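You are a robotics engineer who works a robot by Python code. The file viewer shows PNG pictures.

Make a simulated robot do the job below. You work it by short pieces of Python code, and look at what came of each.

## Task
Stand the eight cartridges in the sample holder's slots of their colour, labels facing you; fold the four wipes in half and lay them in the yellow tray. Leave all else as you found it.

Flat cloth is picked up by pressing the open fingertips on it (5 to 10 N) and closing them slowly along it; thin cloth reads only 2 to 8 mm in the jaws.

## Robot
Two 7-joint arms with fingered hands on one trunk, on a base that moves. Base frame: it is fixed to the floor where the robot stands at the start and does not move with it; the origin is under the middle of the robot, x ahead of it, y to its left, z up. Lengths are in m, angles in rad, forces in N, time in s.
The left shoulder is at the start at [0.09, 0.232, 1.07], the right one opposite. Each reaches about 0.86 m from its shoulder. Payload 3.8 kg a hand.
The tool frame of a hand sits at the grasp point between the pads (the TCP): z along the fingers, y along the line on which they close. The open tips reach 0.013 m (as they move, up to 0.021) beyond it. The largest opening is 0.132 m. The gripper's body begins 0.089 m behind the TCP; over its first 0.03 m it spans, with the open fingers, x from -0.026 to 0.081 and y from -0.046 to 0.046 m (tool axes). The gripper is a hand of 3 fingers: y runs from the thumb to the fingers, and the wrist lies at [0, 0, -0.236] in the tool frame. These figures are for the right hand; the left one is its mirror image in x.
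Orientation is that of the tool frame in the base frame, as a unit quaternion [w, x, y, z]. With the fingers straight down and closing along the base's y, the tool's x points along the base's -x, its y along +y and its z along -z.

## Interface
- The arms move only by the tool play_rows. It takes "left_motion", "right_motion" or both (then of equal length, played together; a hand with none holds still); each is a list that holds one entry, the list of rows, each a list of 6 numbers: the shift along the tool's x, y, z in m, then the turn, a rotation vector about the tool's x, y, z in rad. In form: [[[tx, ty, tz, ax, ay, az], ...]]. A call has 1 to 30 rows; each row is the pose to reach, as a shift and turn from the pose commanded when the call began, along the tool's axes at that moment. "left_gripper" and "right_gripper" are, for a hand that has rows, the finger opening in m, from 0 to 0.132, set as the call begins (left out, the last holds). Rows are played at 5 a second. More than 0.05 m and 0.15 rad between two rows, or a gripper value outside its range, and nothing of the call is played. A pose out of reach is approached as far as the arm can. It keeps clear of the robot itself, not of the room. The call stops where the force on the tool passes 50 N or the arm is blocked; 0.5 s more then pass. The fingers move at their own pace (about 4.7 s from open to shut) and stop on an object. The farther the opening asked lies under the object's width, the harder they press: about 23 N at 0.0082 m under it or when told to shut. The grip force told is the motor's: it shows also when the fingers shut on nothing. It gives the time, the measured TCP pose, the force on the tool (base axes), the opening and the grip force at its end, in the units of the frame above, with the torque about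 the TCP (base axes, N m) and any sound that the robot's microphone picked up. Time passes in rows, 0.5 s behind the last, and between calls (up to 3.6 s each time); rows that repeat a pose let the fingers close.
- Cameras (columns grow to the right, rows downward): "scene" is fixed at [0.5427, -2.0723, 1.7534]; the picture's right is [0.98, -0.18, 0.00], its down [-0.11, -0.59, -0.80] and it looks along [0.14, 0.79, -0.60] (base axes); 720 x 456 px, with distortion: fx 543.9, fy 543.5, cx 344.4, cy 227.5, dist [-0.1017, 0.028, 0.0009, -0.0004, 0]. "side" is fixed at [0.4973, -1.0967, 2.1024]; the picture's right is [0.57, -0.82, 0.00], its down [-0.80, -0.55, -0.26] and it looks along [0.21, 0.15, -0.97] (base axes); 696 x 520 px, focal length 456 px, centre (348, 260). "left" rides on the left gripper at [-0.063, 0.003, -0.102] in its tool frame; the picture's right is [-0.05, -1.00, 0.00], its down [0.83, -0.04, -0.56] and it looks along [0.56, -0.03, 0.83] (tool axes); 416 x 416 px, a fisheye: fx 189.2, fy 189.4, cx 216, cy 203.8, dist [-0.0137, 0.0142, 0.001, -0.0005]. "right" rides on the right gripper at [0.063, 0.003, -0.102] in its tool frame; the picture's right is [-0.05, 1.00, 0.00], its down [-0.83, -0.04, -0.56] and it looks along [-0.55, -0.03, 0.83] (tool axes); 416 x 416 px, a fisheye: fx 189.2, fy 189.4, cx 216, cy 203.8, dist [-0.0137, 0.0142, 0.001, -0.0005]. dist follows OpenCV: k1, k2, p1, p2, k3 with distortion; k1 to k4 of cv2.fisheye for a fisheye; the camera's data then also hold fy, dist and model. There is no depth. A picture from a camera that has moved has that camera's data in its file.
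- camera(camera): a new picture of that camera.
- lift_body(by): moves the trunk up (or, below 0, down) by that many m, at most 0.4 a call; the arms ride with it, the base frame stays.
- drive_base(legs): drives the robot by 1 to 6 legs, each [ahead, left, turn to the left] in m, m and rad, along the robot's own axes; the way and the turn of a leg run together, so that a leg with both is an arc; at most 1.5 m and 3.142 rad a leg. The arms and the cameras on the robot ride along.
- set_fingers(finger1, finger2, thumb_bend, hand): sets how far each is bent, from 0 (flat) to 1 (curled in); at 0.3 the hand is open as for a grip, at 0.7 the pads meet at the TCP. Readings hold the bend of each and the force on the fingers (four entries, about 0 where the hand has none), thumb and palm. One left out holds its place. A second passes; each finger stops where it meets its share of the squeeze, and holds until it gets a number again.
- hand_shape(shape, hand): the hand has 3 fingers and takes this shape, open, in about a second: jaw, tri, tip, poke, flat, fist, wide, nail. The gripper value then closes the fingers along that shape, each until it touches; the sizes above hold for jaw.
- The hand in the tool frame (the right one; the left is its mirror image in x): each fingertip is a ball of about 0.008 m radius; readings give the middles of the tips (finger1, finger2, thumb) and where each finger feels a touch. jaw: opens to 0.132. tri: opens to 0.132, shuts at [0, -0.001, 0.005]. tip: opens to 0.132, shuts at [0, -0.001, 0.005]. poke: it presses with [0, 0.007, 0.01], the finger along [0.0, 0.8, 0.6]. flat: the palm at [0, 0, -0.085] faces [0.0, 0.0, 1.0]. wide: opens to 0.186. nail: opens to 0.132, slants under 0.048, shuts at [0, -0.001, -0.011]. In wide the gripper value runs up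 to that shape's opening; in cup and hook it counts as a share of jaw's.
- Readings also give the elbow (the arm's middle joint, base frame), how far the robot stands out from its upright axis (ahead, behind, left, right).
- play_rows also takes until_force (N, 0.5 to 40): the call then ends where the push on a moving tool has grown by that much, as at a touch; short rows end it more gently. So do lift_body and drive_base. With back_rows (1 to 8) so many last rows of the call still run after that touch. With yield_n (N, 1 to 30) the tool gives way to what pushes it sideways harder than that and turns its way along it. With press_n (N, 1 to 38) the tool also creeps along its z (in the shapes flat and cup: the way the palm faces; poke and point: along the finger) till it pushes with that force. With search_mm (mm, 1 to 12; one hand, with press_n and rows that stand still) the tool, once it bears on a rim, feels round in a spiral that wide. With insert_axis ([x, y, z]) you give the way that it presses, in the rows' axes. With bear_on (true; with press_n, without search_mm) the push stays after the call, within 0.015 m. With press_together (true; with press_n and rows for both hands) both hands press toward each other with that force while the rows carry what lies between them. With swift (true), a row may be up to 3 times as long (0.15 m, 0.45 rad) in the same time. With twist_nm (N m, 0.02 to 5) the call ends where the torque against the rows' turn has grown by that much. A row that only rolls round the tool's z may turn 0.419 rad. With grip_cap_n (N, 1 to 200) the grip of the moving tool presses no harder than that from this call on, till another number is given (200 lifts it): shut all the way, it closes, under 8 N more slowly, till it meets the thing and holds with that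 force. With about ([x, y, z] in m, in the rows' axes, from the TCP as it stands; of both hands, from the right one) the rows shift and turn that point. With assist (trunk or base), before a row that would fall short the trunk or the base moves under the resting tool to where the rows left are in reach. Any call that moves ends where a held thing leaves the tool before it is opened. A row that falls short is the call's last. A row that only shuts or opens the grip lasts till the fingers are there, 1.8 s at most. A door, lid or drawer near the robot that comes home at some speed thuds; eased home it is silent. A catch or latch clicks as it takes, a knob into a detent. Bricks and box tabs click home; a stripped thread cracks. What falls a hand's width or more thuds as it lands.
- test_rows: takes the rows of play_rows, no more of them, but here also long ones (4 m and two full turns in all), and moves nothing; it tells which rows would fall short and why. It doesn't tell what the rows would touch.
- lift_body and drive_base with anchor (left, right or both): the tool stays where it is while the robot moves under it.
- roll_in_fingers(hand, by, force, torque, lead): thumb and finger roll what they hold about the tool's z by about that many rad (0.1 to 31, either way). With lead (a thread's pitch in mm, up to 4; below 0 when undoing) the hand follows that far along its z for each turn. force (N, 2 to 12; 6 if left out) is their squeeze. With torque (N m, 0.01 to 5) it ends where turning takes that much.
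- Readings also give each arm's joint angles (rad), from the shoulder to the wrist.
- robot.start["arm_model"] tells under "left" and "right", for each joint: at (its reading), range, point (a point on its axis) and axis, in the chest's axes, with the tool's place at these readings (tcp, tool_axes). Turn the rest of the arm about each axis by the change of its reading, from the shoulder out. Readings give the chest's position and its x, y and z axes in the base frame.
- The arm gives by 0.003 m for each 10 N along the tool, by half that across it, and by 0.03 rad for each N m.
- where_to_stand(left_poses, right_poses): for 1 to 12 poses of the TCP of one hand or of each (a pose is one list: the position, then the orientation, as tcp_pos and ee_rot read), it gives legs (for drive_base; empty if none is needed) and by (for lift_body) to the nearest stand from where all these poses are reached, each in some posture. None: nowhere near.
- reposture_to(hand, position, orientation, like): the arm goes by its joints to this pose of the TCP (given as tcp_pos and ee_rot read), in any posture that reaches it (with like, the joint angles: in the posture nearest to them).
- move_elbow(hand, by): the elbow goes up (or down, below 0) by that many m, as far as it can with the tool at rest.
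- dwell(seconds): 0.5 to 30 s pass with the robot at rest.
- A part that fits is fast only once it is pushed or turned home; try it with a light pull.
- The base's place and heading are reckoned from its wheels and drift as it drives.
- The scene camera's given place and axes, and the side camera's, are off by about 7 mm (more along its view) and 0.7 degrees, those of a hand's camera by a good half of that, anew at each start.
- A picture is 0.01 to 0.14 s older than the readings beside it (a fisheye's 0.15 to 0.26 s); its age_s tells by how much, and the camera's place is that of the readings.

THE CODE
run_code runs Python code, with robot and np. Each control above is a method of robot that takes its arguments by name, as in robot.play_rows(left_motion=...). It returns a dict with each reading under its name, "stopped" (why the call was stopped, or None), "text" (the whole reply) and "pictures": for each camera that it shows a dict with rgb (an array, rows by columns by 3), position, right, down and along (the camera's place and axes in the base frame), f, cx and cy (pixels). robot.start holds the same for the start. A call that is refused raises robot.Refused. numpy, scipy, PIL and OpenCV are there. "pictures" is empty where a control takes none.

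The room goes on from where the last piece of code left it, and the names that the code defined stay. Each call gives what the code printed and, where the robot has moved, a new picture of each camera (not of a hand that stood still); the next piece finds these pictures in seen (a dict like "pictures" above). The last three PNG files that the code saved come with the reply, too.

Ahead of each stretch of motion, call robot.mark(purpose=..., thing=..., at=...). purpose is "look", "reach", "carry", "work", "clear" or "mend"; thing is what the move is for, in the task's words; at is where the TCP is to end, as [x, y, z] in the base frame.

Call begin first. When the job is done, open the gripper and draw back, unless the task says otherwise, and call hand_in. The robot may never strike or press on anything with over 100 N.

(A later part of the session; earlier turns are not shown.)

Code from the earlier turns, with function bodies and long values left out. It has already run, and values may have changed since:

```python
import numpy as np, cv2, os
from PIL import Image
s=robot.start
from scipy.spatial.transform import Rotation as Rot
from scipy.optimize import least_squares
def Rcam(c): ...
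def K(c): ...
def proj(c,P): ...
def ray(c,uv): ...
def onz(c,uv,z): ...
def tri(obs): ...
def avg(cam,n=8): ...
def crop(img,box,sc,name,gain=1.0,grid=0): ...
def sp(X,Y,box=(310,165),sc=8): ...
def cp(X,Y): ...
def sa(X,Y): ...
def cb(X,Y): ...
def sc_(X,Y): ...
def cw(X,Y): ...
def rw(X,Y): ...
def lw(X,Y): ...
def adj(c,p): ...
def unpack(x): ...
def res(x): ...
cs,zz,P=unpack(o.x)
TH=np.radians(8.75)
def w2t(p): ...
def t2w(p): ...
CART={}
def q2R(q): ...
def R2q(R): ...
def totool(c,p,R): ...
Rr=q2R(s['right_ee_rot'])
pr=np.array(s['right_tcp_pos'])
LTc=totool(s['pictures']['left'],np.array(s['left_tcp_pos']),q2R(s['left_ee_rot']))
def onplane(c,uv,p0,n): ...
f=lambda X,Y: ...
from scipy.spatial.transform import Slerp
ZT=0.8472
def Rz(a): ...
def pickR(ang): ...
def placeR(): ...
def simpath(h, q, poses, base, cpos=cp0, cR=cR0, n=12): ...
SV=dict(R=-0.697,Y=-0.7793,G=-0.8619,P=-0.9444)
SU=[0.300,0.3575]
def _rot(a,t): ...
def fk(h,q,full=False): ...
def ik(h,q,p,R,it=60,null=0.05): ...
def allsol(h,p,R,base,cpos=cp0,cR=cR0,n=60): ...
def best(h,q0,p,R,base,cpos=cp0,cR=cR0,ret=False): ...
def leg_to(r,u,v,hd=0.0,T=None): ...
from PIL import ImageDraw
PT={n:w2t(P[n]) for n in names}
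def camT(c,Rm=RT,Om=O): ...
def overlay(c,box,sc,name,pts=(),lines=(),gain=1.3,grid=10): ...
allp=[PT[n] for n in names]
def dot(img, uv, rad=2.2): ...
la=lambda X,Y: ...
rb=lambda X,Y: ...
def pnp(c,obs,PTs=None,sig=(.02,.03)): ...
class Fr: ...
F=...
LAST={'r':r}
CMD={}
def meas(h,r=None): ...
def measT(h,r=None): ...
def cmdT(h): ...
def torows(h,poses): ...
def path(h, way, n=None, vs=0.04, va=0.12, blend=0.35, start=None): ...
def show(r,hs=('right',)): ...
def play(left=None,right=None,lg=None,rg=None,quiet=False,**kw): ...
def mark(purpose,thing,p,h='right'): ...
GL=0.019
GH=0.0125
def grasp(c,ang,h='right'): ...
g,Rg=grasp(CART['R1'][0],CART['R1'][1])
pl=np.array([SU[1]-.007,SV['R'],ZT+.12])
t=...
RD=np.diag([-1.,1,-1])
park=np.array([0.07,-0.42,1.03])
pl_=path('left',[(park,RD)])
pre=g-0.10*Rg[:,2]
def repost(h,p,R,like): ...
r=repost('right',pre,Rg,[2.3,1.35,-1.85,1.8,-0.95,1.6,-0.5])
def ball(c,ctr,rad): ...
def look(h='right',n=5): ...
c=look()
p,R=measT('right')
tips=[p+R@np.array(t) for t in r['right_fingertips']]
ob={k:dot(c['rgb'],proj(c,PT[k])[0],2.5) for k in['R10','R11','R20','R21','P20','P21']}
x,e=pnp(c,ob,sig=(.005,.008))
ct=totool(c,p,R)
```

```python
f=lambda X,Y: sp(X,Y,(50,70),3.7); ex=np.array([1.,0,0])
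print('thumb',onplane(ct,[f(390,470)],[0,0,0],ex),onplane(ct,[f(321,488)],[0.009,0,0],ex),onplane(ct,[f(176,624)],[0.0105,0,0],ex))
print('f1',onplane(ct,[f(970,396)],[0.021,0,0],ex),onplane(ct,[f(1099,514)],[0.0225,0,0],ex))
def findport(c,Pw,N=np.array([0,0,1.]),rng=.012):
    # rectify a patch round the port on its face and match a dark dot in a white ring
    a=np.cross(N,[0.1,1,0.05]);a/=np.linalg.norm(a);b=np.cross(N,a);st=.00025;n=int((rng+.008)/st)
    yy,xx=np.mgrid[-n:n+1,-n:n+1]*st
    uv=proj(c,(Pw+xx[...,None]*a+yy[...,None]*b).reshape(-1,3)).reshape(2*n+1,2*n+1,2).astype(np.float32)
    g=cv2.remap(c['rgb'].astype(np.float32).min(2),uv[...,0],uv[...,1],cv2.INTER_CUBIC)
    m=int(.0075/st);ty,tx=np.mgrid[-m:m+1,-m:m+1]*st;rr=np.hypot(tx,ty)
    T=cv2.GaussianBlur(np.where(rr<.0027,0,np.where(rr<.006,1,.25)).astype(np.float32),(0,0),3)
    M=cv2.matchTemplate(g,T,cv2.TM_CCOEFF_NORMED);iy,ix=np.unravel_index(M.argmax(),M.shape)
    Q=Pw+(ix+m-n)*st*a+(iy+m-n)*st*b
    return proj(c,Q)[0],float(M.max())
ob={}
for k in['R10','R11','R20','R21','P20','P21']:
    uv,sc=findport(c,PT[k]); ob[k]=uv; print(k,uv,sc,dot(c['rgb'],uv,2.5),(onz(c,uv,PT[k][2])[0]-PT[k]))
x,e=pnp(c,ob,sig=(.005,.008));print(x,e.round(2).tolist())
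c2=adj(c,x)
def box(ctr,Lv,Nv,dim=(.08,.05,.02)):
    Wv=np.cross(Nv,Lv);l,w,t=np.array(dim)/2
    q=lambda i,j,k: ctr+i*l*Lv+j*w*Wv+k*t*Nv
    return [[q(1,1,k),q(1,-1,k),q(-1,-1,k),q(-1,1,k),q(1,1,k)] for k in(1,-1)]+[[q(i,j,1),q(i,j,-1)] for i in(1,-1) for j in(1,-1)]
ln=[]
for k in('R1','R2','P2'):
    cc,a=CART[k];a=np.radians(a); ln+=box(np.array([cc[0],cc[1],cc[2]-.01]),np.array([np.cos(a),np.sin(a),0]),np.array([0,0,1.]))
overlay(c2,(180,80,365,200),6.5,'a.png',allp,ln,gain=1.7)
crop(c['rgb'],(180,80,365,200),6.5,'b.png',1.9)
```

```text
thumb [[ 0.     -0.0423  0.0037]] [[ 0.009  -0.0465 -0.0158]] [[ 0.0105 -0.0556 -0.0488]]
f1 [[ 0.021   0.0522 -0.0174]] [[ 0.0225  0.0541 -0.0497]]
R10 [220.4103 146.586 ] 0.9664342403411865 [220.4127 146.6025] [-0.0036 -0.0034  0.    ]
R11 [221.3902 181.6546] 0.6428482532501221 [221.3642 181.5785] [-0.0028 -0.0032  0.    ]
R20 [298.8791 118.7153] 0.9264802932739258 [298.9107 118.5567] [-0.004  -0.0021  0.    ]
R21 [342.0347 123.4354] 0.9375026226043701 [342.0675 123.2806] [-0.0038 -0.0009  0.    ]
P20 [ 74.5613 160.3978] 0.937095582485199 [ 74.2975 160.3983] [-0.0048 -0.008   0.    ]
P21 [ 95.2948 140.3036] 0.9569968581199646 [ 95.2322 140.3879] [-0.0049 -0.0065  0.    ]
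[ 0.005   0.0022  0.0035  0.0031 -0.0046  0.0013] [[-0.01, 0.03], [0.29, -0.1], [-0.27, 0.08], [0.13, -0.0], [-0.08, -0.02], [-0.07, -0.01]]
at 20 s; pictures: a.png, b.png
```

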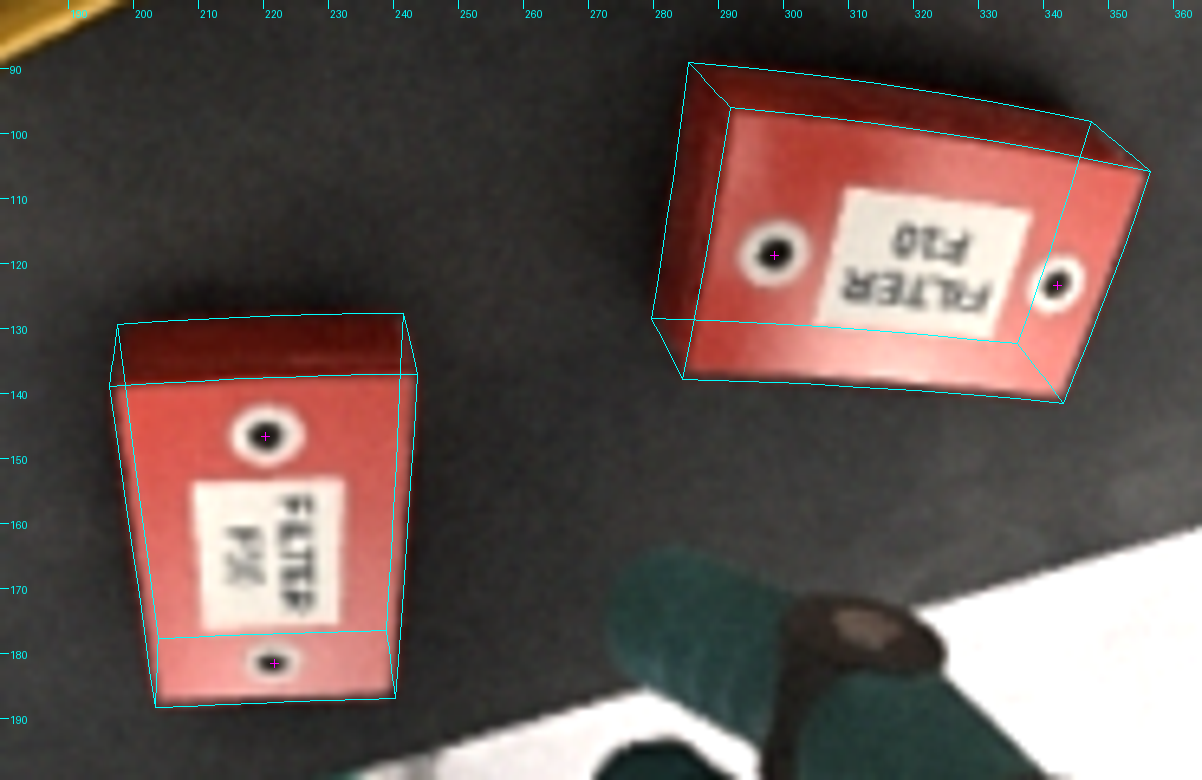

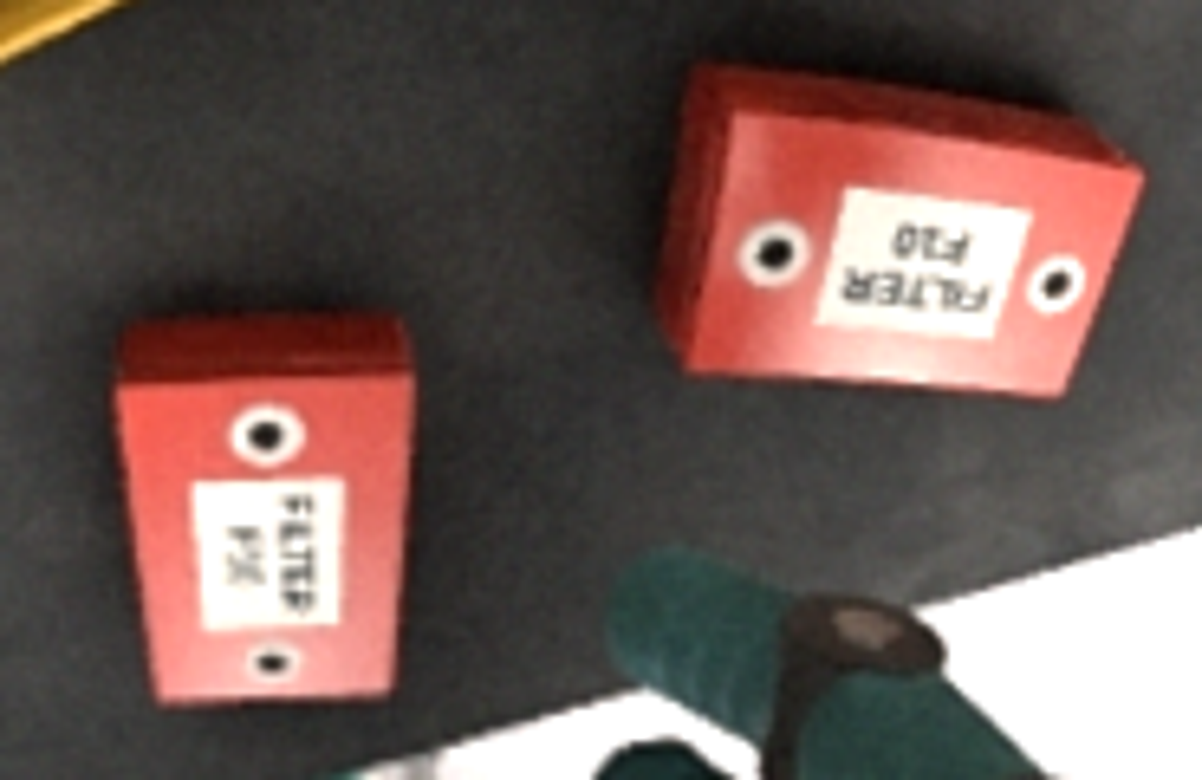

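```python
def toldfrom(c,x):
    # map -> told (table axes) as seen by camera c with fitted error x
    Re=Rot.from_rotvec(x[3:]).as_matrix()
    return lambda p: c['position']+(np.array(p)-c['position']-x[:3])@Re
m2t=toldfrom(c,x)
a0,a1=m2t(PT['R10']),m2t(PT['R11']); ctr=(a0+a1)/2; d=a0-a1; ang=np.degrees(np.arctan2(d[1],d[0])); print(ctr,ang)
g,Rg=grasp(ctr,ang); g[2]+=ctr[2]-zz['c']; print(g)
mark('reach','red cartridge',g)
z_=Rg[:,2]
r=play(right=path('right',[(g-0.04*z_,Rg),(g+[0,0,.008],Rg)],vs=.025))
r=play(right=path('right',[(g-[0,0,.005],Rg)],n=5),until_force=2.0)
```

```text
[ 0.0885 -1.1409  0.8643] -22.8495656885564
[ 0.1076 -1.1489  0.8614]
t 22.0 stopped None
right tcp [ 0.1074 -1.1489  0.8699] err [-0.0002  0.0001  0.0005] [ 0.    -0.001  0.003] F [-0.4 -0.1  0. ] M [ 0.03 -0.08 -0.02] gap 0.0735 grip 0.0
   q [2.278, 1.567, -1.819, 1.92, -1.009, 1.48, -0.466] elbow [-0.05 -1.36  1.16] ff [0.0, 0.0, 0.1, 0.1, 0.1, 0.1] tips [[0.0121, 0.045, 0.0045], [-0.0118, 0.0456, 0.0047], [0.0002, -0.0463, 0.0039]]
   ["right joints allow a turn about the tool's z of: [3.665, -2.618]"]
t 23.2 stopped stopped in row 4 (right hand): the force on the tool changed by as much as was asked; the commanded pose now lies on the row's line, as far along as the tool got
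right tcp [ 0.1074 -1.1486  0.8652] err [0. 0. 0.] [0. 0. 0.] F [-0.1 -0.8  0.3] M [ 0.08 -0.05 -0.02] gap 0.0735 grip 0.1
   q [2.265, 1.564, -1.817, 1.922, -1.016, 1.47, -0.466] elbow [-0.05 -1.36  1.15] ff [0.6, 0.0, 0.0, 0.0, 0.1, 0.0] tips [[0.0121, 0.045, 0.0045], [-0.0118, 0.0456, 0.0047], [0.0002, -0.0463, 0.0039]]
   ["right joints allow a turn about the tool's z of: [3.665, -2.618]", "stopped in row 4 (right hand): the force on the tool changed by as much as was asked; the commanded pose now lies on the row's line, as far along as the tool got"]
at 23 s; pictures: scene, right, side
```

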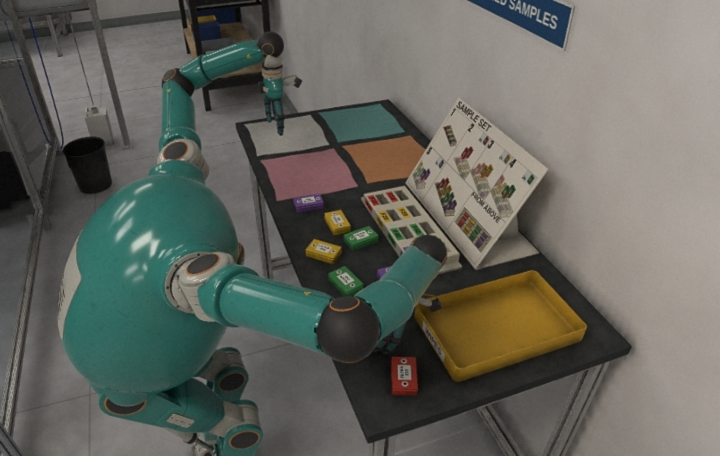

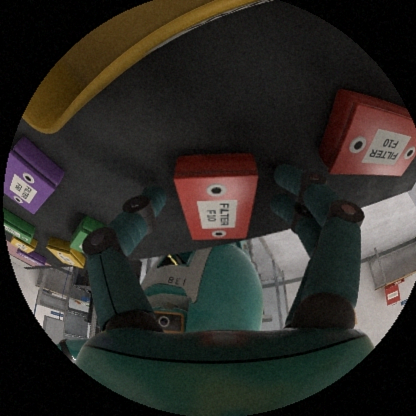

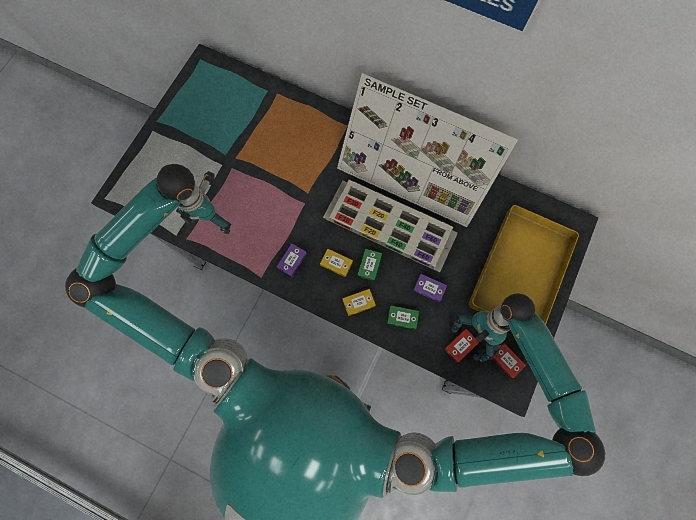

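```python
c_prev,x_prev,ob_prev=c,x,ob
c=look(); p,R=measT('right')
ob={}
for k in['R10','R11','R20','R21','P21']:
    uv,sc=findport(c,m2t(PT[k])); ob[k]=uv; print(k,uv,sc,(onz(c,uv,PT[k][2])[0]-PT[k]), tri([(c,uv),(c_prev,ob_prev[k])]))
x,e=pnp(c,ob,sig=(.005,.008));print(x,e.round(2).tolist())
m2t=toldfrom(c,x)
a0,a1=m2t(PT['R10']),m2t(PT['R11']); ctr=(a0+a1)/2; L=(a0-a1)/np.linalg.norm(a0-a1)
tips=[p+R@np.array(t) for t in r['right_fingertips']]
print('tips rel top face (L,W,N)',[(np.array([L,np.cross([0,0,1],L),[0,0,1]])@(t-ctr)).round(4) for t in tips])
overlay(c,(110,130,340,260),5.3,'a.png',[a0,a1],[ball(c,t,.008) for t in tips]+box(ctr-[0,0,.01],L,np.array([0,0,1.]),(.079,.049,.02)),gain=2.4)
crop(c['rgb'],(110,130,340,260),5.3,'b.png',2.8)
```

```text
R10 [215.8642 190.3721] 0.657587468624115 [-0.0048 -0.0023  0.    ] (array([ 0.1192, -1.1535,  0.871 ]), [array([0.3, 0. ]), array([-0.2, -0. ])])
R11 [218.4588 233.4359] 0.9197953343391418 [-0.0034 -0.0025  0.    ] (array([ 0.0666, -1.1309,  0.8683]), [array([ 0.3, -0. ]), array([-0.2,  0. ])])
R20 [357.9039 144.7319] 0.8123172521591187 [-0.005  -0.0008  0.    ] (array([ 0.1168, -1.2412,  0.8658]), [array([ 0.4, -1.2]), array([-0.2,  0.7])])
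R21 [409.3847 152.8664] 0.7316865921020508 [-0.0051  0.0006  0.    ] (array([ 0.0956, -1.2931,  0.8658]), [array([ 0.4, -1.1]), array([-0.2,  0.7])])
P21 [ 27.828  177.8099] 0.8665597438812256 [-0.0059 -0.0063  0.    ] (array([ 0.1976, -1.0327,  0.8669]), [array([-0.2, -0.5]), array([0.1, 0.4])])
[ 0.0062  0.0019  0.0017  0.0011 -0.0027  0.0045] [[-0.01, -0.26], [0.19, 0.09], [-0.29, 0.25], [0.25, -0.1], [-0.12, 0.04]]
tips rel top face (L,W,N) [array([ 0.0314, -0.0453, -0.0089]), array([ 0.0089, -0.0461, -0.001 ]), array([ 0.0197,  0.0459, -0.0044])]
at 23 s; pictures: a.png, b.png
```

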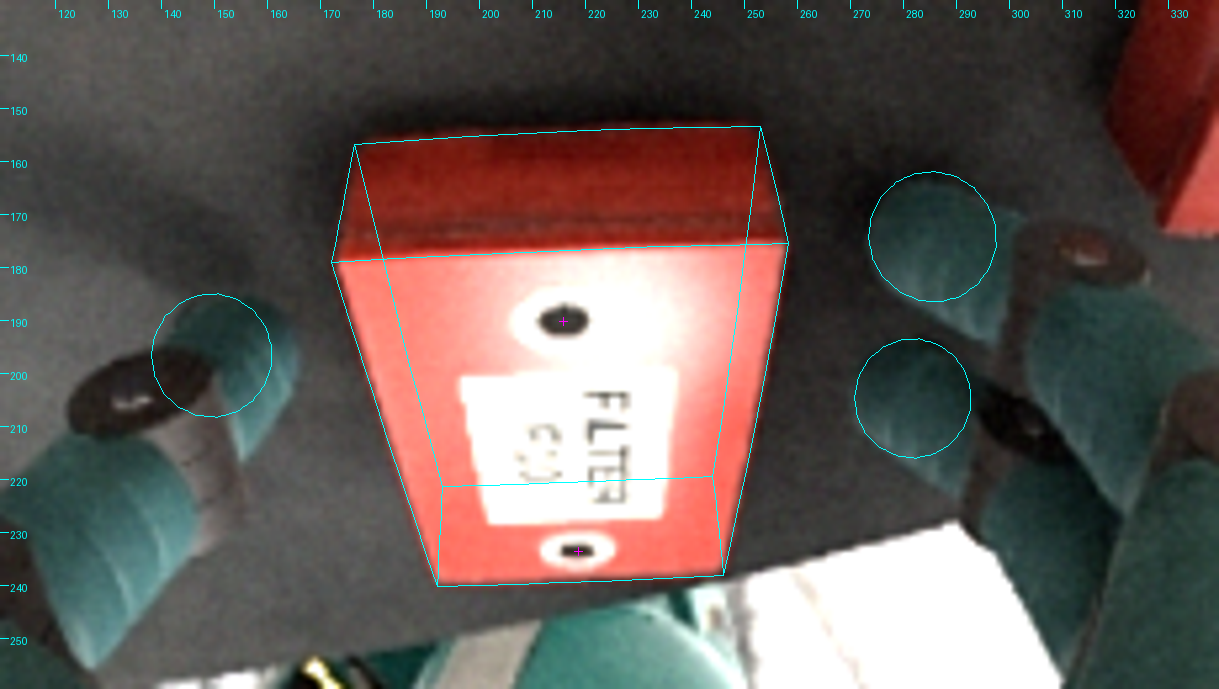

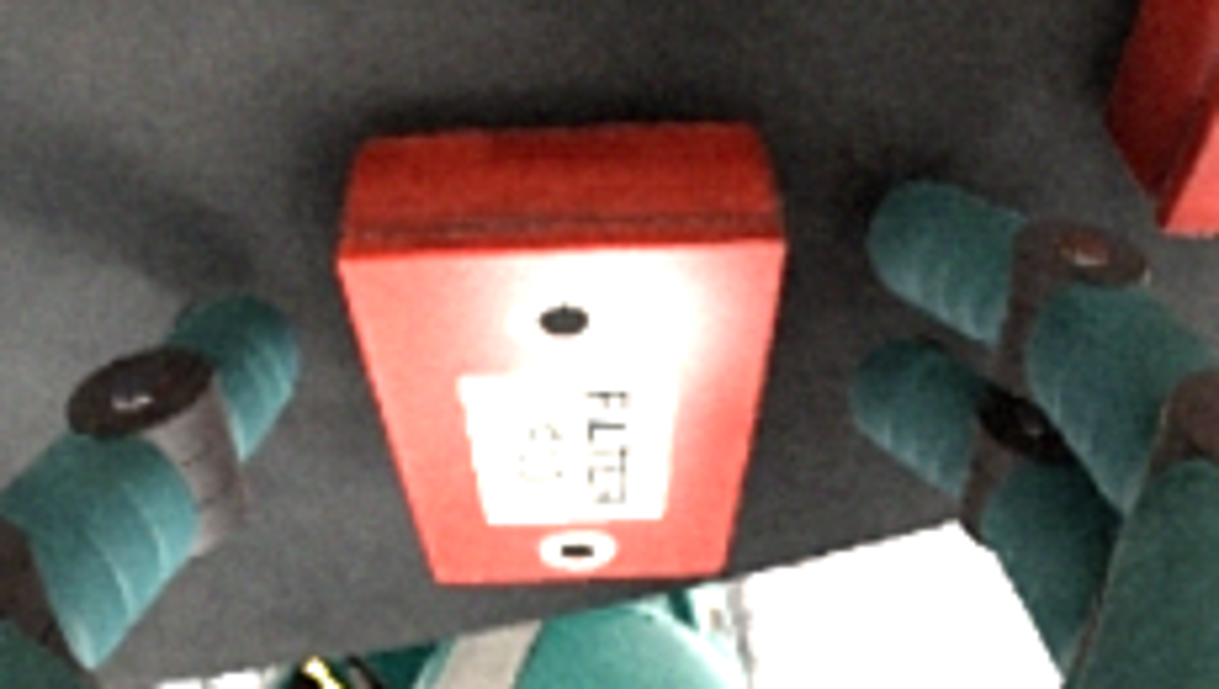

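```python
REF=dict(ctr=R.T@(ctr-p),L=R.T@L); print(REF, 'g-ctr',p-ctr)
p_,R_=cmdT('right')
r=play(right=[(p_+[0,0,.0005],R_)]*5,rg=0.036)
c=look(); crop(c['rgb'],(110,130,340,260),5.3,'b.png',2.4)
```

```text
{'ctr': array([-0.0201, -0.0005,  0.0066]), 'L': array([ 0.9407,  0.008 , -0.3391])} g-ctr [ 0.0194 -0.0086 -0.0006]
t 25.0 stopped None
right tcp [ 0.1073 -1.1489  0.8653] err [-0.0001 -0.0003 -0.0004] [ 0.002 -0.    -0.002] F [-0.5 -0.6 -0.2] M [ 0.12 -0.05 -0.04] gap 0.0458 grip 23.2
   q [2.265, 1.566, -1.817, 1.922, -1.016, 1.47, -0.468] elbow [-0.05 -1.36  1.15] ff [10.0, 10.9, 0.0, 0.0, 20.9, 0.0] tips [[0.0127, 0.0318, 0.0044], [-0.0115, 0.0309, 0.0052], [0.0003, -0.0298, 0.0037]]
   ["right joints allow a turn about the tool's z of: [3.665, -2.618]"]
at 25 s; pictures: scene, right, side, b.png
```

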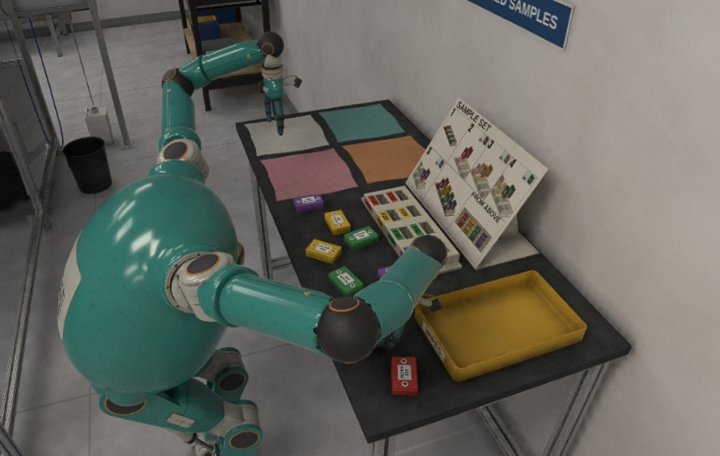

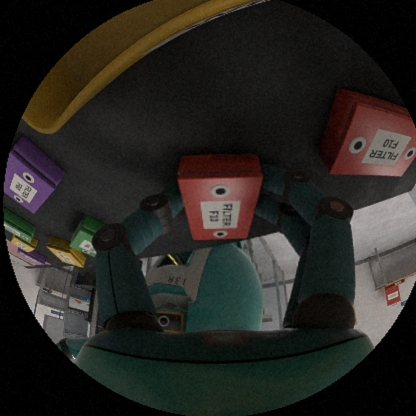

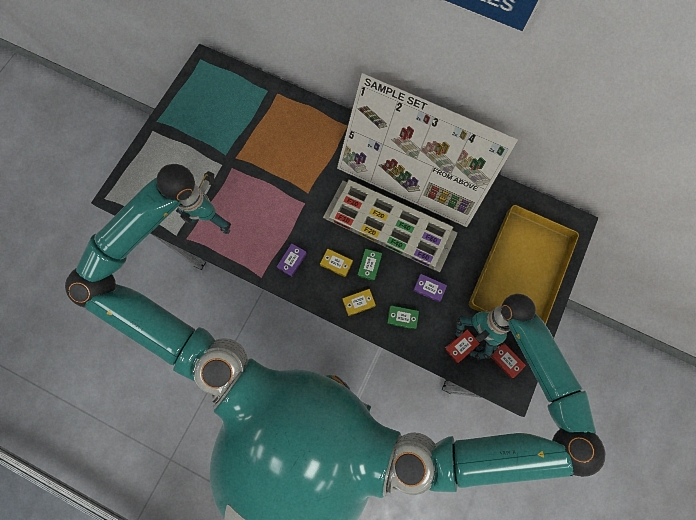

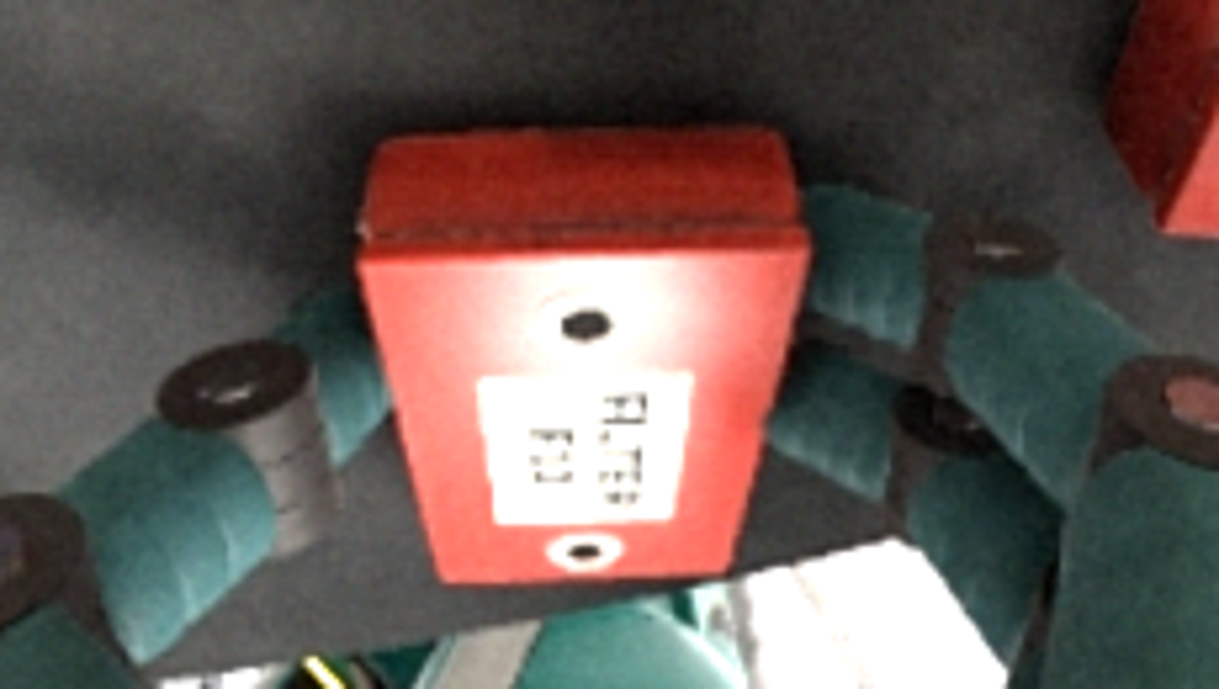

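```python
def carry_way(h,slot_u,slot_v,zc=1.0,hov=0.018):
    p,R=cmdT(h); Rp=placeR()
    if h=='left': Rp=Rp@np.diag([-1,-1,1.])
    end=np.array([slot_u-.0065,slot_v,0.879+hov+0.060])
    sl=Slerp([0,1],Rot.from_matrix([R,Rp]))
    a=p+[0,0,.06]; e2=end+[-.01,0,.045]
    mid=(a+e2)/2; mid[2]=zc
    return [(a,R),(mid,sl(.55).as_matrix()),(e2,Rp),(end,Rp)]
way=carry_way('right',SU[1]-.004,SV['R']-.002)
ps=path('right',way,vs=.045,va=.13); print(len(ps))
def test(h,ps):
    k=max(1,int(np.ceil(len(ps)/30))); sub=ps[k-1::k]
    if sub[-1] is not ps[-1]: sub=sub[:29]+[ps[-1]]
    t=robot.test_rows(**{h+'_motion':[torows(h,sub)]}); print(t['text']); return t
t=test('right',ps)
```

```text
17
every row is in reach
right fingertips at the last pose, as now bent (base frame): [[0.937, -0.849, 0.967], [0.929, -0.85, 0.944], [0.922, -0.79, 0.956]]
at 25 s; pictures: scene, side
```

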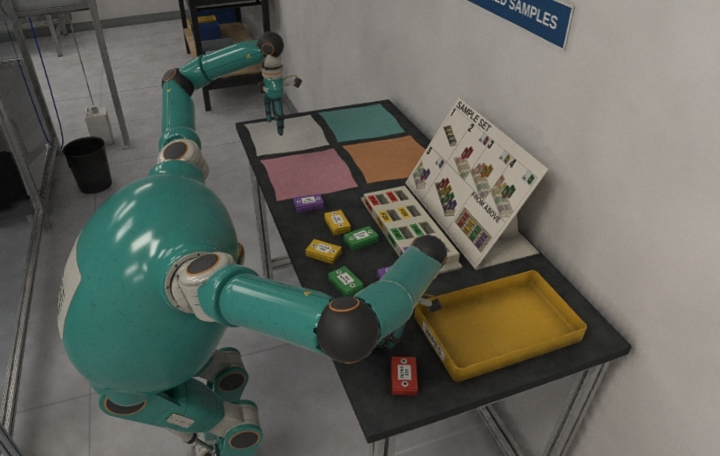

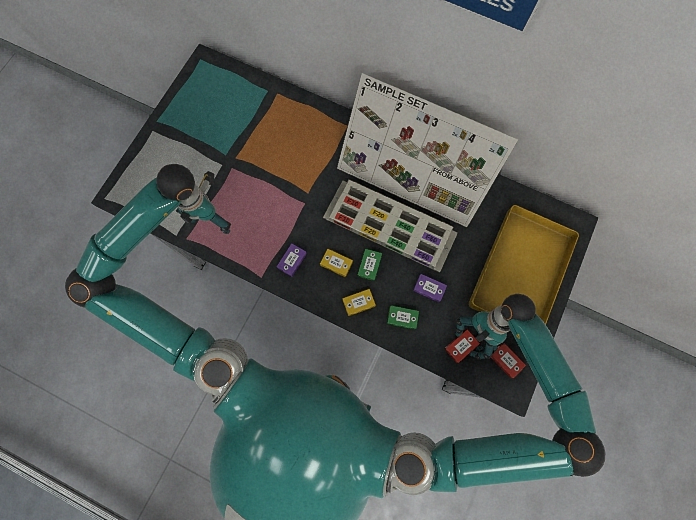

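```python
c_grip=c; pose_grip=measT('right')
mark('carry','red cartridge',ps[-1][0])
r=play(right=ps)
c=look(); crop(c['rgb'],(60,120,400,340),3.6,'b.png',1.5,10)
```

```text
t 28.8 stopped None
right tcp [ 0.3497 -0.7005  0.9575] err [ 0.0027 -0.0015  0.0005] [-0.001  0.005 -0.003] F [ 1.8  3.1 -3.2] M [-0.16 -0.33 -0.49] gap 0.0458 grip 23.4
   q [2.505, 0.197, -1.911, 1.33, -2.306, 1.281, 0.429] elbow [ 0.06 -0.96  1.17] ff [10.1, 10.9, 0.0, 0.1, 20.8, 0.1] tips [[0.0127, 0.0318, 0.0044], [-0.0115, 0.0309, 0.0052], [0.0003, -0.0298, 0.0037]]
   ["right joints allow a turn about the tool's z of: [2.967, -3.665]"]
at 29 s; pictures: scene, right, side, b.png
```

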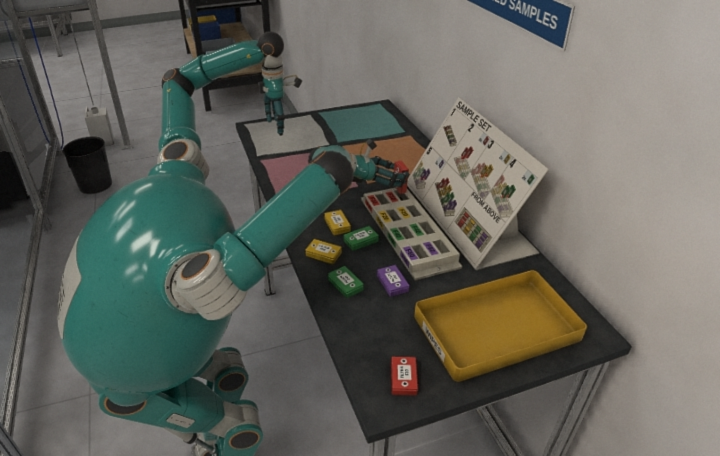

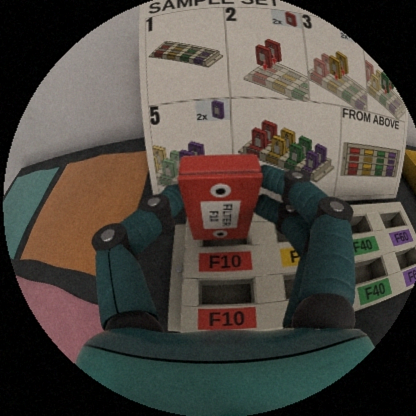

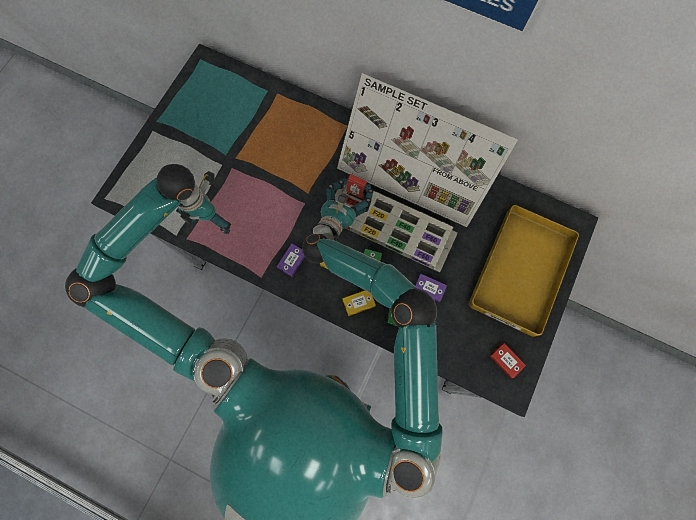

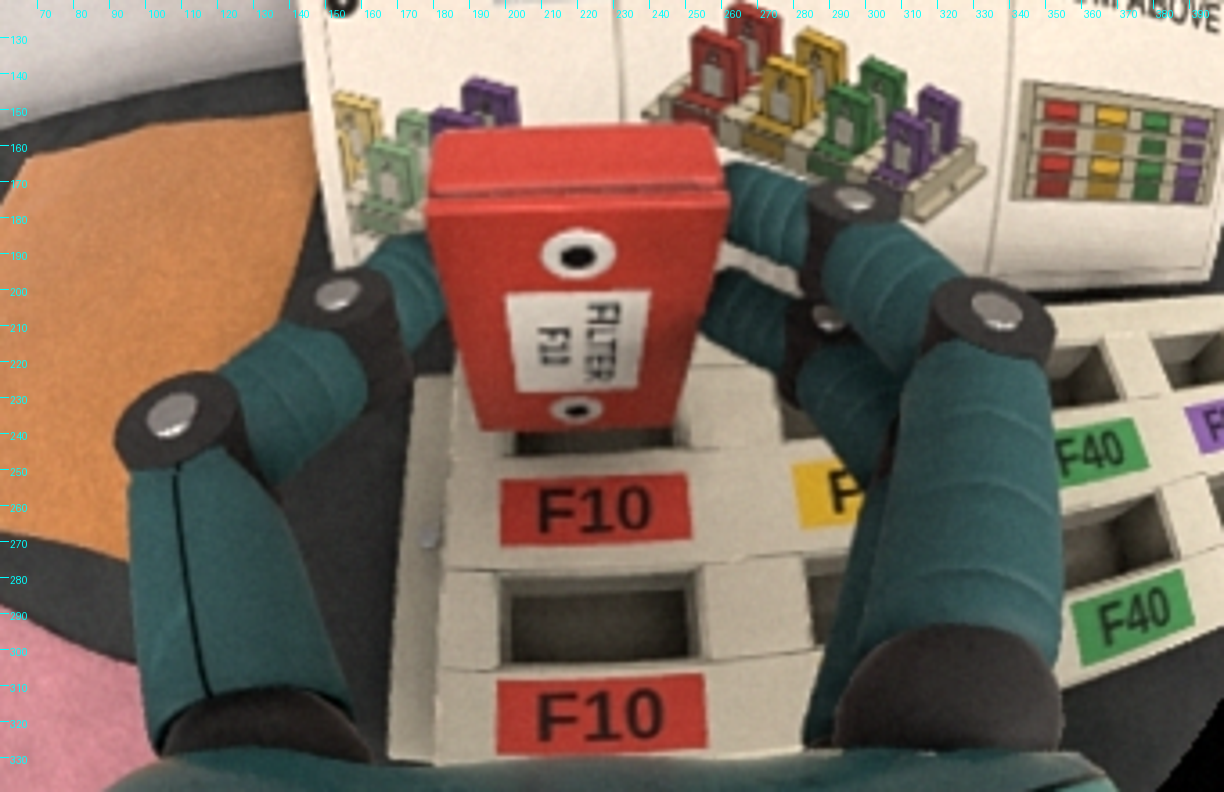

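```python
def look(h='right',n=5):
    Ls=[robot.camera(camera=h) for _ in range(n+1)][1:]
    c=dict(Ls[-1]['pictures'][h]); c['rgb']=np.mean([l['pictures'][h]['rgb'].astype(float) for l in Ls],0).round().astype(np.uint8)
    LAST['cam']=Ls[-1]
    c=F[h].cam(c)
    if h+'_tcp_pos' in Ls[-1]: c['tool']=measT(h,Ls[-1])
    return c
c=look(); print(LAST['cam']['text'][:900]); print(c.get('tool'),cmdT('right'))
def rect(c,org,a,b,ra,rb_,st,name=None,gain=1.3,tick=.01):
    xs=np.arange(ra[0],ra[1],st);ys=np.arange(rb_[0],rb_[1],st)
    X,Y=np.meshgrid(xs,ys); uv=proj(c,(np.array(org)+X[...,None]*np.array(a)+Y[...,None]*np.array(b)).reshape(-1,3)).reshape(*X.shape,2).astype(np.float32)
    im=cv2.remap(c['rgb'],uv[...,0],uv[...,1],cv2.INTER_CUBIC)
    if name:
        I=Image.fromarray(np.clip(im*gain,0,255).astype(np.uint8));d=ImageDraw.Draw(I)
        for t in np.arange(np.ceil(ra[0]/tick)*tick,ra[1],tick): x=(t-ra[0])/st; d.line([(x,0),(x,8)],fill=(0,255,255)); d.text((x+2,8),'%d'%round(t*1000),fill=(0,255,255))
        for t in np.arange(np.ceil(rb_[0]/tick)*tick,rb_[1],tick): y=(t-rb_[0])/st; d.line([(0,y),(8,y)],fill=(0,255,255)); d.text((10,y-4),'%d'%round(t*1000),fill=(0,255,255))
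        I.save(name)
    return im
f=lambda X,Y: sp(X,Y,(60,120),3.6)
ob=dict(lR2=f(595,510),lR1=f(601,713),lG1=f(1134,617))
x,e=pnp(c,ob,sig=(.005,.005));print(x,e)
rect(adj(c,x),[0,0,zz['h']],[0,-1,0],[-1,0,0],(.62,1.0),(-.40,-.24),.0003,'a.png')
```

```text
taken
None (array([ 0.347, -0.699,  0.957]), array([[ 0.342 ,  0.    ,  0.9397],
       [-0.    , -1.    ,  0.    ],
       [ 0.9397,  0.    , -0.342 ]]))
[-0.0067  0.0056  0.0058  0.0054 -0.0009  0.0087] [[ 0.2422 -0.4228]
 [-0.1298  0.6633]
 [-0.2846 -0.2689]]
at 29 s; pictures: a.png
```

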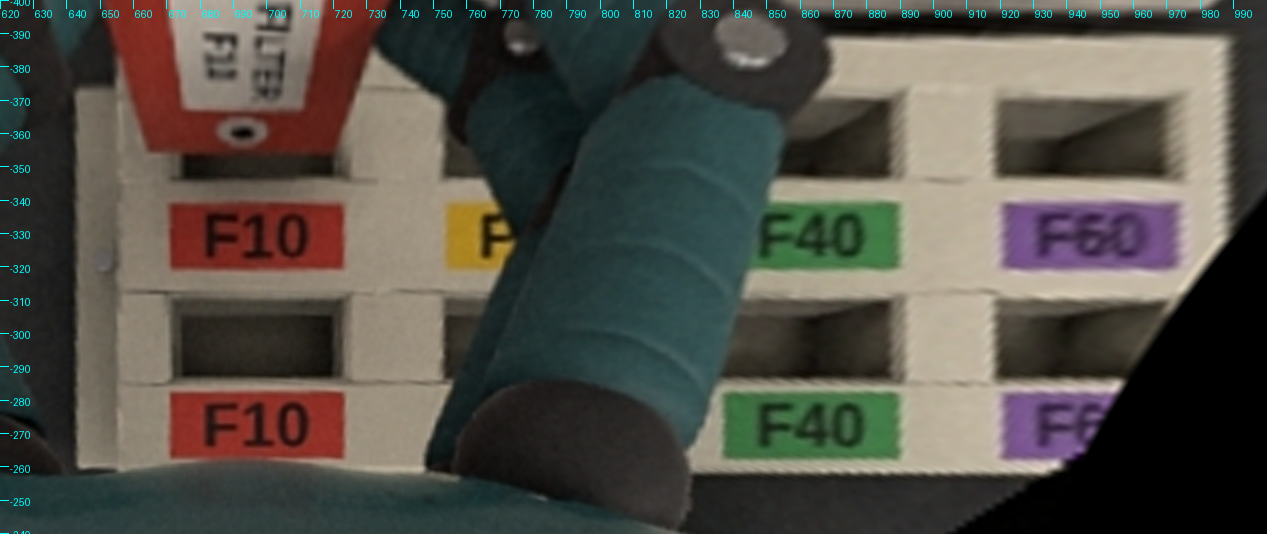

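```python
from scipy.ndimage import map_coordinates, gaussian_filter1d
MOUNT={'right':totool(s['pictures']['right'],pr,Rr),'left':LTc}
# steadier mount: mean over pictures taken at rest
def setmount(h,pairs):
    Ms=[totool(c_,*tp) for c_,tp in pairs]
    Rm=Rot.from_matrix([Rcam(m) for m in Ms]).mean().as_matrix()
    MOUNT[h]=dict(Ms[0]); MOUNT[h].update(position=np.mean([m['position'] for m in Ms],0),right=Rm[0],down=Rm[1],along=Rm[2])
setmount('right',[(s['pictures']['right'],(pr,Rr)),(c_grip,pose_grip)])
print(MOUNT['right']['position'],Rcam(MOUNT['right']))
def toolof(c,h='right'):
    m=MOUNT[h]; R=Rot.from_matrix(Rcam(c).T@Rcam(m)).as_matrix(); return c['position']-R@m['position'],R
print(toolof(c))
def sample(img,uv): return np.stack([map_coordinates(img[...,k],[uv[...,1],uv[...,0]],order=3,mode='nearest',prefilter=False) for k in range(img.shape[2])],-1)
from scipy.ndimage import spline_filter
def prep(c):
    if '_sp' not in c: c['_sp']=np.stack([spline_filter(c['rgb'][...,k].astype(float),3) for k in range(3)],-1)
    return c['_sp']
def findedges(c,Pw,Dw,rng,test_):
    # Pw points, Dw small steps toward the inside; test_(inside rgb,outside rgb) says whether it is the edge sought
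    img=prep(c); uv=proj(c,Pw); 
    tn=proj(c,Pw+Dw[:,0]*1e-4)-uv; tn/=np.linalg.norm(tn,axis=1)[:,None]
    n=np.c_[-tn[:,1],tn[:,0]]; n*=np.sign(((proj(c,Pw+Dw[:,1]*1e-4)-uv)*n).sum(1))[:,None]
    ts=np.arange(-rng-2,rng+2.01,.125); S=sample(img,uv[:,None]+ts[None,:,None]*n[:,None])
    out=[]
    for i in range(len(uv)):
        if np.hypot(*(uv[i]-[216,204]))>206 or not(4<uv[i,0]<411 and 4<uv[i,1]<411): continue
        gq=np.linalg.norm(gaussian_filter1d(S[i],4,axis=0,order=1),axis=1)
        cand=[j for j in range(16,len(ts)-16) if gq[j]>=gq[j-1] and gq[j]>gq[j+1] and gq[j]>.6 and test_(i,S[i,j+14],S[i,j-14])]
        if not cand: continue
        j=max(cand,key=lambda j:gq[j]); d=gq[j-1]-2*gq[j]+gq[j+1]; t=ts[j]+.125*.5*(gq[j-1]-gq[j+1])/d
        out.append((i,uv[i]+t*n[i],n[i]))
    return out
def rectpts(ctr,a,b,ha,hb,st=.004,mar=.002):
    Pp=[];D=[]
    for sg in(1,-1):
        for t in np.linspace(-ha+mar,ha-mar,max(2,int(2*ha/st))): Pp.append(ctr+t*a+sg*hb*b);D.append([a,-sg*b])
        for t in np.linspace(-hb+mar,hb-mar,max(2,int(2*hb/st))): Pp.append(ctr+t*b+sg*ha*a);D.append([b,-sg*a])
    return np.array(Pp),np.array(D)
def iscol(k,v):
    r_,g_,b_=v; s_=max(v.sum(),1)
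    return dict(R=r_>1.7*g_ and r_>1.7*b_,Y=r_>1.7*b_ and g_>1.4*b_ and r_>g_,G=g_>1.3*r_ and g_>1.2*b_,P=b_>1.25*g_ and r_>1.08*g_)[k]
def iswhite(v,lo=70): return v.min()>lo and v.max()<1.5*v.min()
HP=dict(u1=0.2730,u2=0.3294,v0=-0.6970,dv=-0.08245,hu=.01,hv=.02625)
U=np.array([1.,0,0]);V=np.array([0,1.,0]);Z=np.array([0,0,1.])
def holderpts(H):
    Pp=[];D=[];Kc=[]
    for i,k in enumerate('RYGP'):
        for u in(H['u1'],H['u2']):
            p_,d_=rectpts(np.array([u,H['v0']+i*H['dv'],zz['h']]),U,V,H['hu'],H['hv']);Pp.append(p_);D.append(d_);Kc+=[k]*len(p_)
    return np.concatenate(Pp),np.concatenate(D),Kc
def fitholder(c,x0=None,free=(),rngs=(5,2.5,1.5),sig=(.006,.006)):
    x=np.zeros(6) if x0 is None else np.array(x0); H=dict(HP)
    for rng in rngs:
        Pp,D,Kc=holderpts(H); ca=adj(c,x); ca['_sp']=prep(c)
        E=findedges(ca,Pp,D,rng,lambda i,a,b: iscol(Kc[i],a) and iswhite(b))
        I=[e[0] for e in E];uv=np.array([e[1] for e in E]);n=np.array([e[2] for e in E])
        def f(y):
            Hh=dict(H);Hh.update(zip(free,y[6:])); Q=holderpts(Hh)[0] if free else Pp
            return np.r_[((proj(adj(c,y[:6]),Q[I])-uv)*n).sum(1)/.4,y[:3]/sig[0],y[3:6]/sig[1]]
        o=least_squares(f,np.r_[x,[H[k] for k in free]],loss='soft_l1',x_scale=.001); x=o.x[:6];H.update(zip(free,o.x[6:]))
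    return x,H,len(I),float(np.std(o.fun[:-6])*.4),uv
x,H,n,e,uv=fitholder(c,x); print(x,n,e)
HP['hv']=.0263;HP['hu']=.0102
def holderpts(H):
    Pp=[];D=[];Kc=[]
    for i,k in enumerate('RYGP'):
        for u in(H['u1'],H['u2']):
            p_,d_=rectpts(np.zeros(3),U,V,.0101,.0263); p_=p_*[H['hu']/.0101,H['hv']/.0263,1]+np.array([u,H['v0']+i*H['dv'],zz['h']]);Pp.append(p_);D.append(d_);Kc+=[k]*len(p_)
    return np.concatenate(Pp),np.concatenate(D),Kc
x,H,n,e,uv=fitholder(c,x,('u2','hu','hv'),rngs=(2,1.5)); print(x,H,n,e)
rect(adj(c,x),[0,0,zz['h']],[0,-1,0],[-1,0,0],(.65,.77),(-.385,-.255),.00012,'a.png',1.5,.005)
rect(adj(c,x),[0,0,zz['h']],[0,-1,0],[-1,0,0],(.83,.995),(-.395,-.255),.00014,'b.png',1.5,.005)
```

```text
[ 0.0628  0.0031 -0.1022] [[-0.0517  0.9987 -0.0006]
 [-0.8306 -0.0433 -0.5552]
 [-0.5545 -0.0282  0.8317]]
(array([ 0.3498, -0.6999,  0.958 ]), array([[ 0.3458, -0.002 ,  0.9383],
       [-0.0018, -1.    , -0.0014],
       [ 0.9383, -0.0012, -0.3458]]))
[-0.0066  0.0045  0.0052  0.0112 -0.0023  0.01  ] 172 0.1379316042622941
[-0.0065  0.0046  0.005   0.0102 -0.002   0.0097] {'u1': 0.273, 'u2': np.float64(0.32938572671312194), 'v0': -0.697, 'dv': -0.08245, 'hu': np.float64(0.009928681049665336), 'hv': np.float64(0.026005759527023498)} 172 0.12100284205528007
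at 29 s; pictures: a.png, b.png
```

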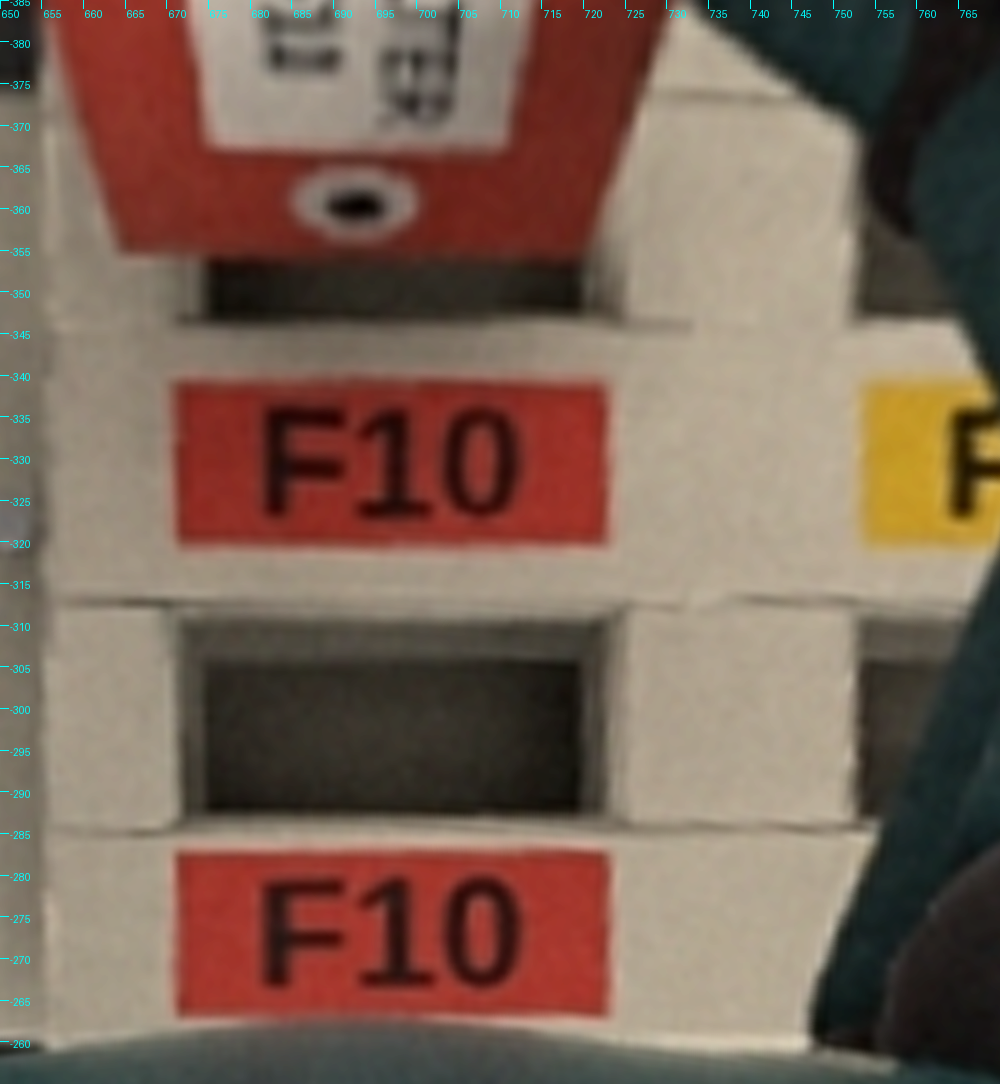

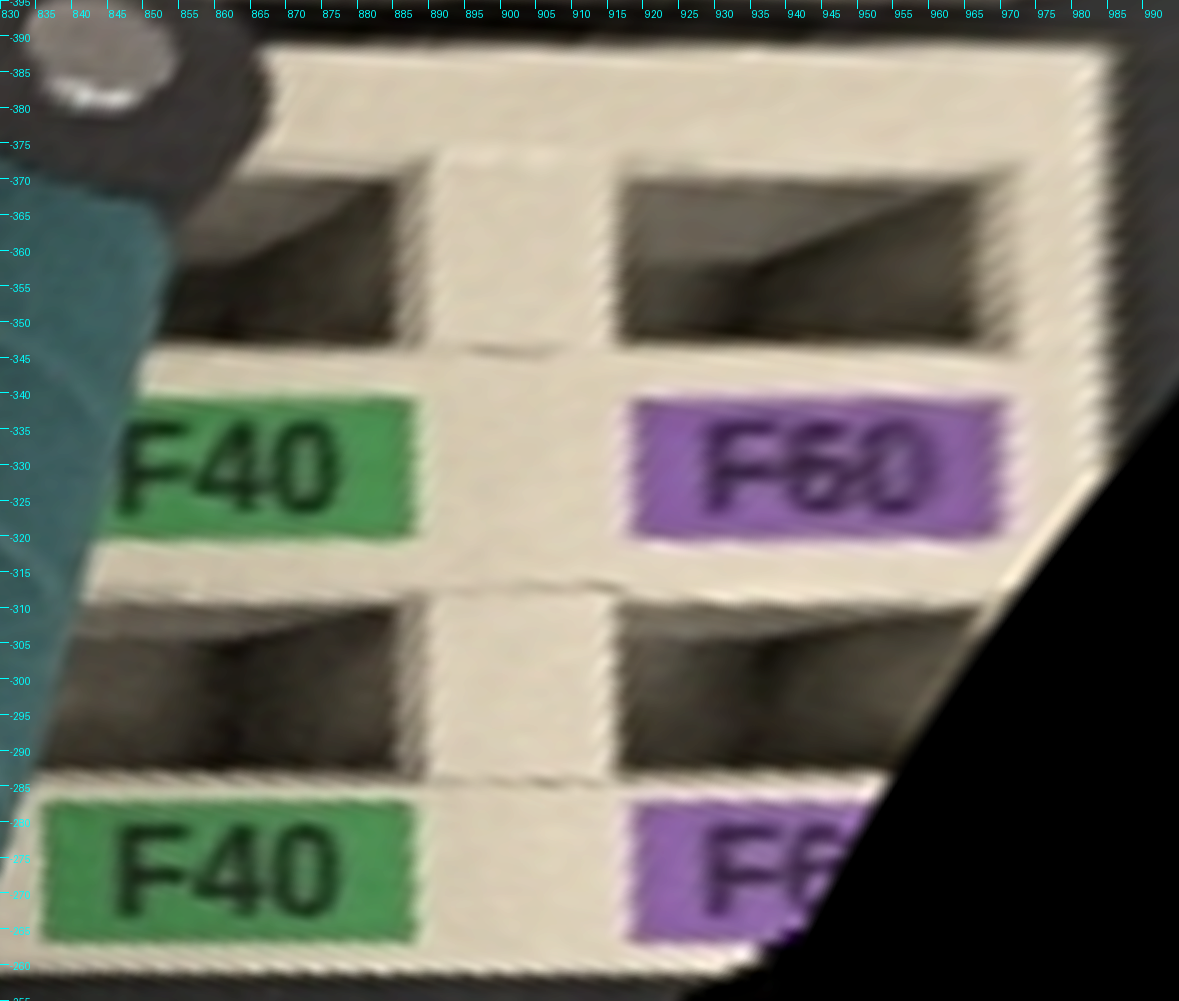

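```python
HP.update(hu=.00995,hv=.026); SU=[0.2992,0.3597]; SV={k:HP['v0']+i*HP['dv'] for i,k in enumerate('RYGP')}
c_hov,x_hov=c,x
# cartridge face on the table
x_g=np.array([0.0062,0.0019,0.0017,0.0011,-0.0027,0.0045]); cg=adj(c_grip,x_g)
ob={k:findport(cg,PT[k])[0] for k in('R10','R11')}; pp={k:onz(cg,ob[k],zz['c'])[0] for k in ob}
ctr=(pp['R10']+pp['R11'])/2;L=pp['R10']-pp['R11'];print(np.linalg.norm(L));L/=np.linalg.norm(L);W=np.cross(Z,L)
rect(cg,ctr,-W,-L,(-.035,.035),(-.06,.05),.0001,'a.png',2.0,.005)
```

```text
0.05569315770894865
at 29 s; pictures: a.png
```

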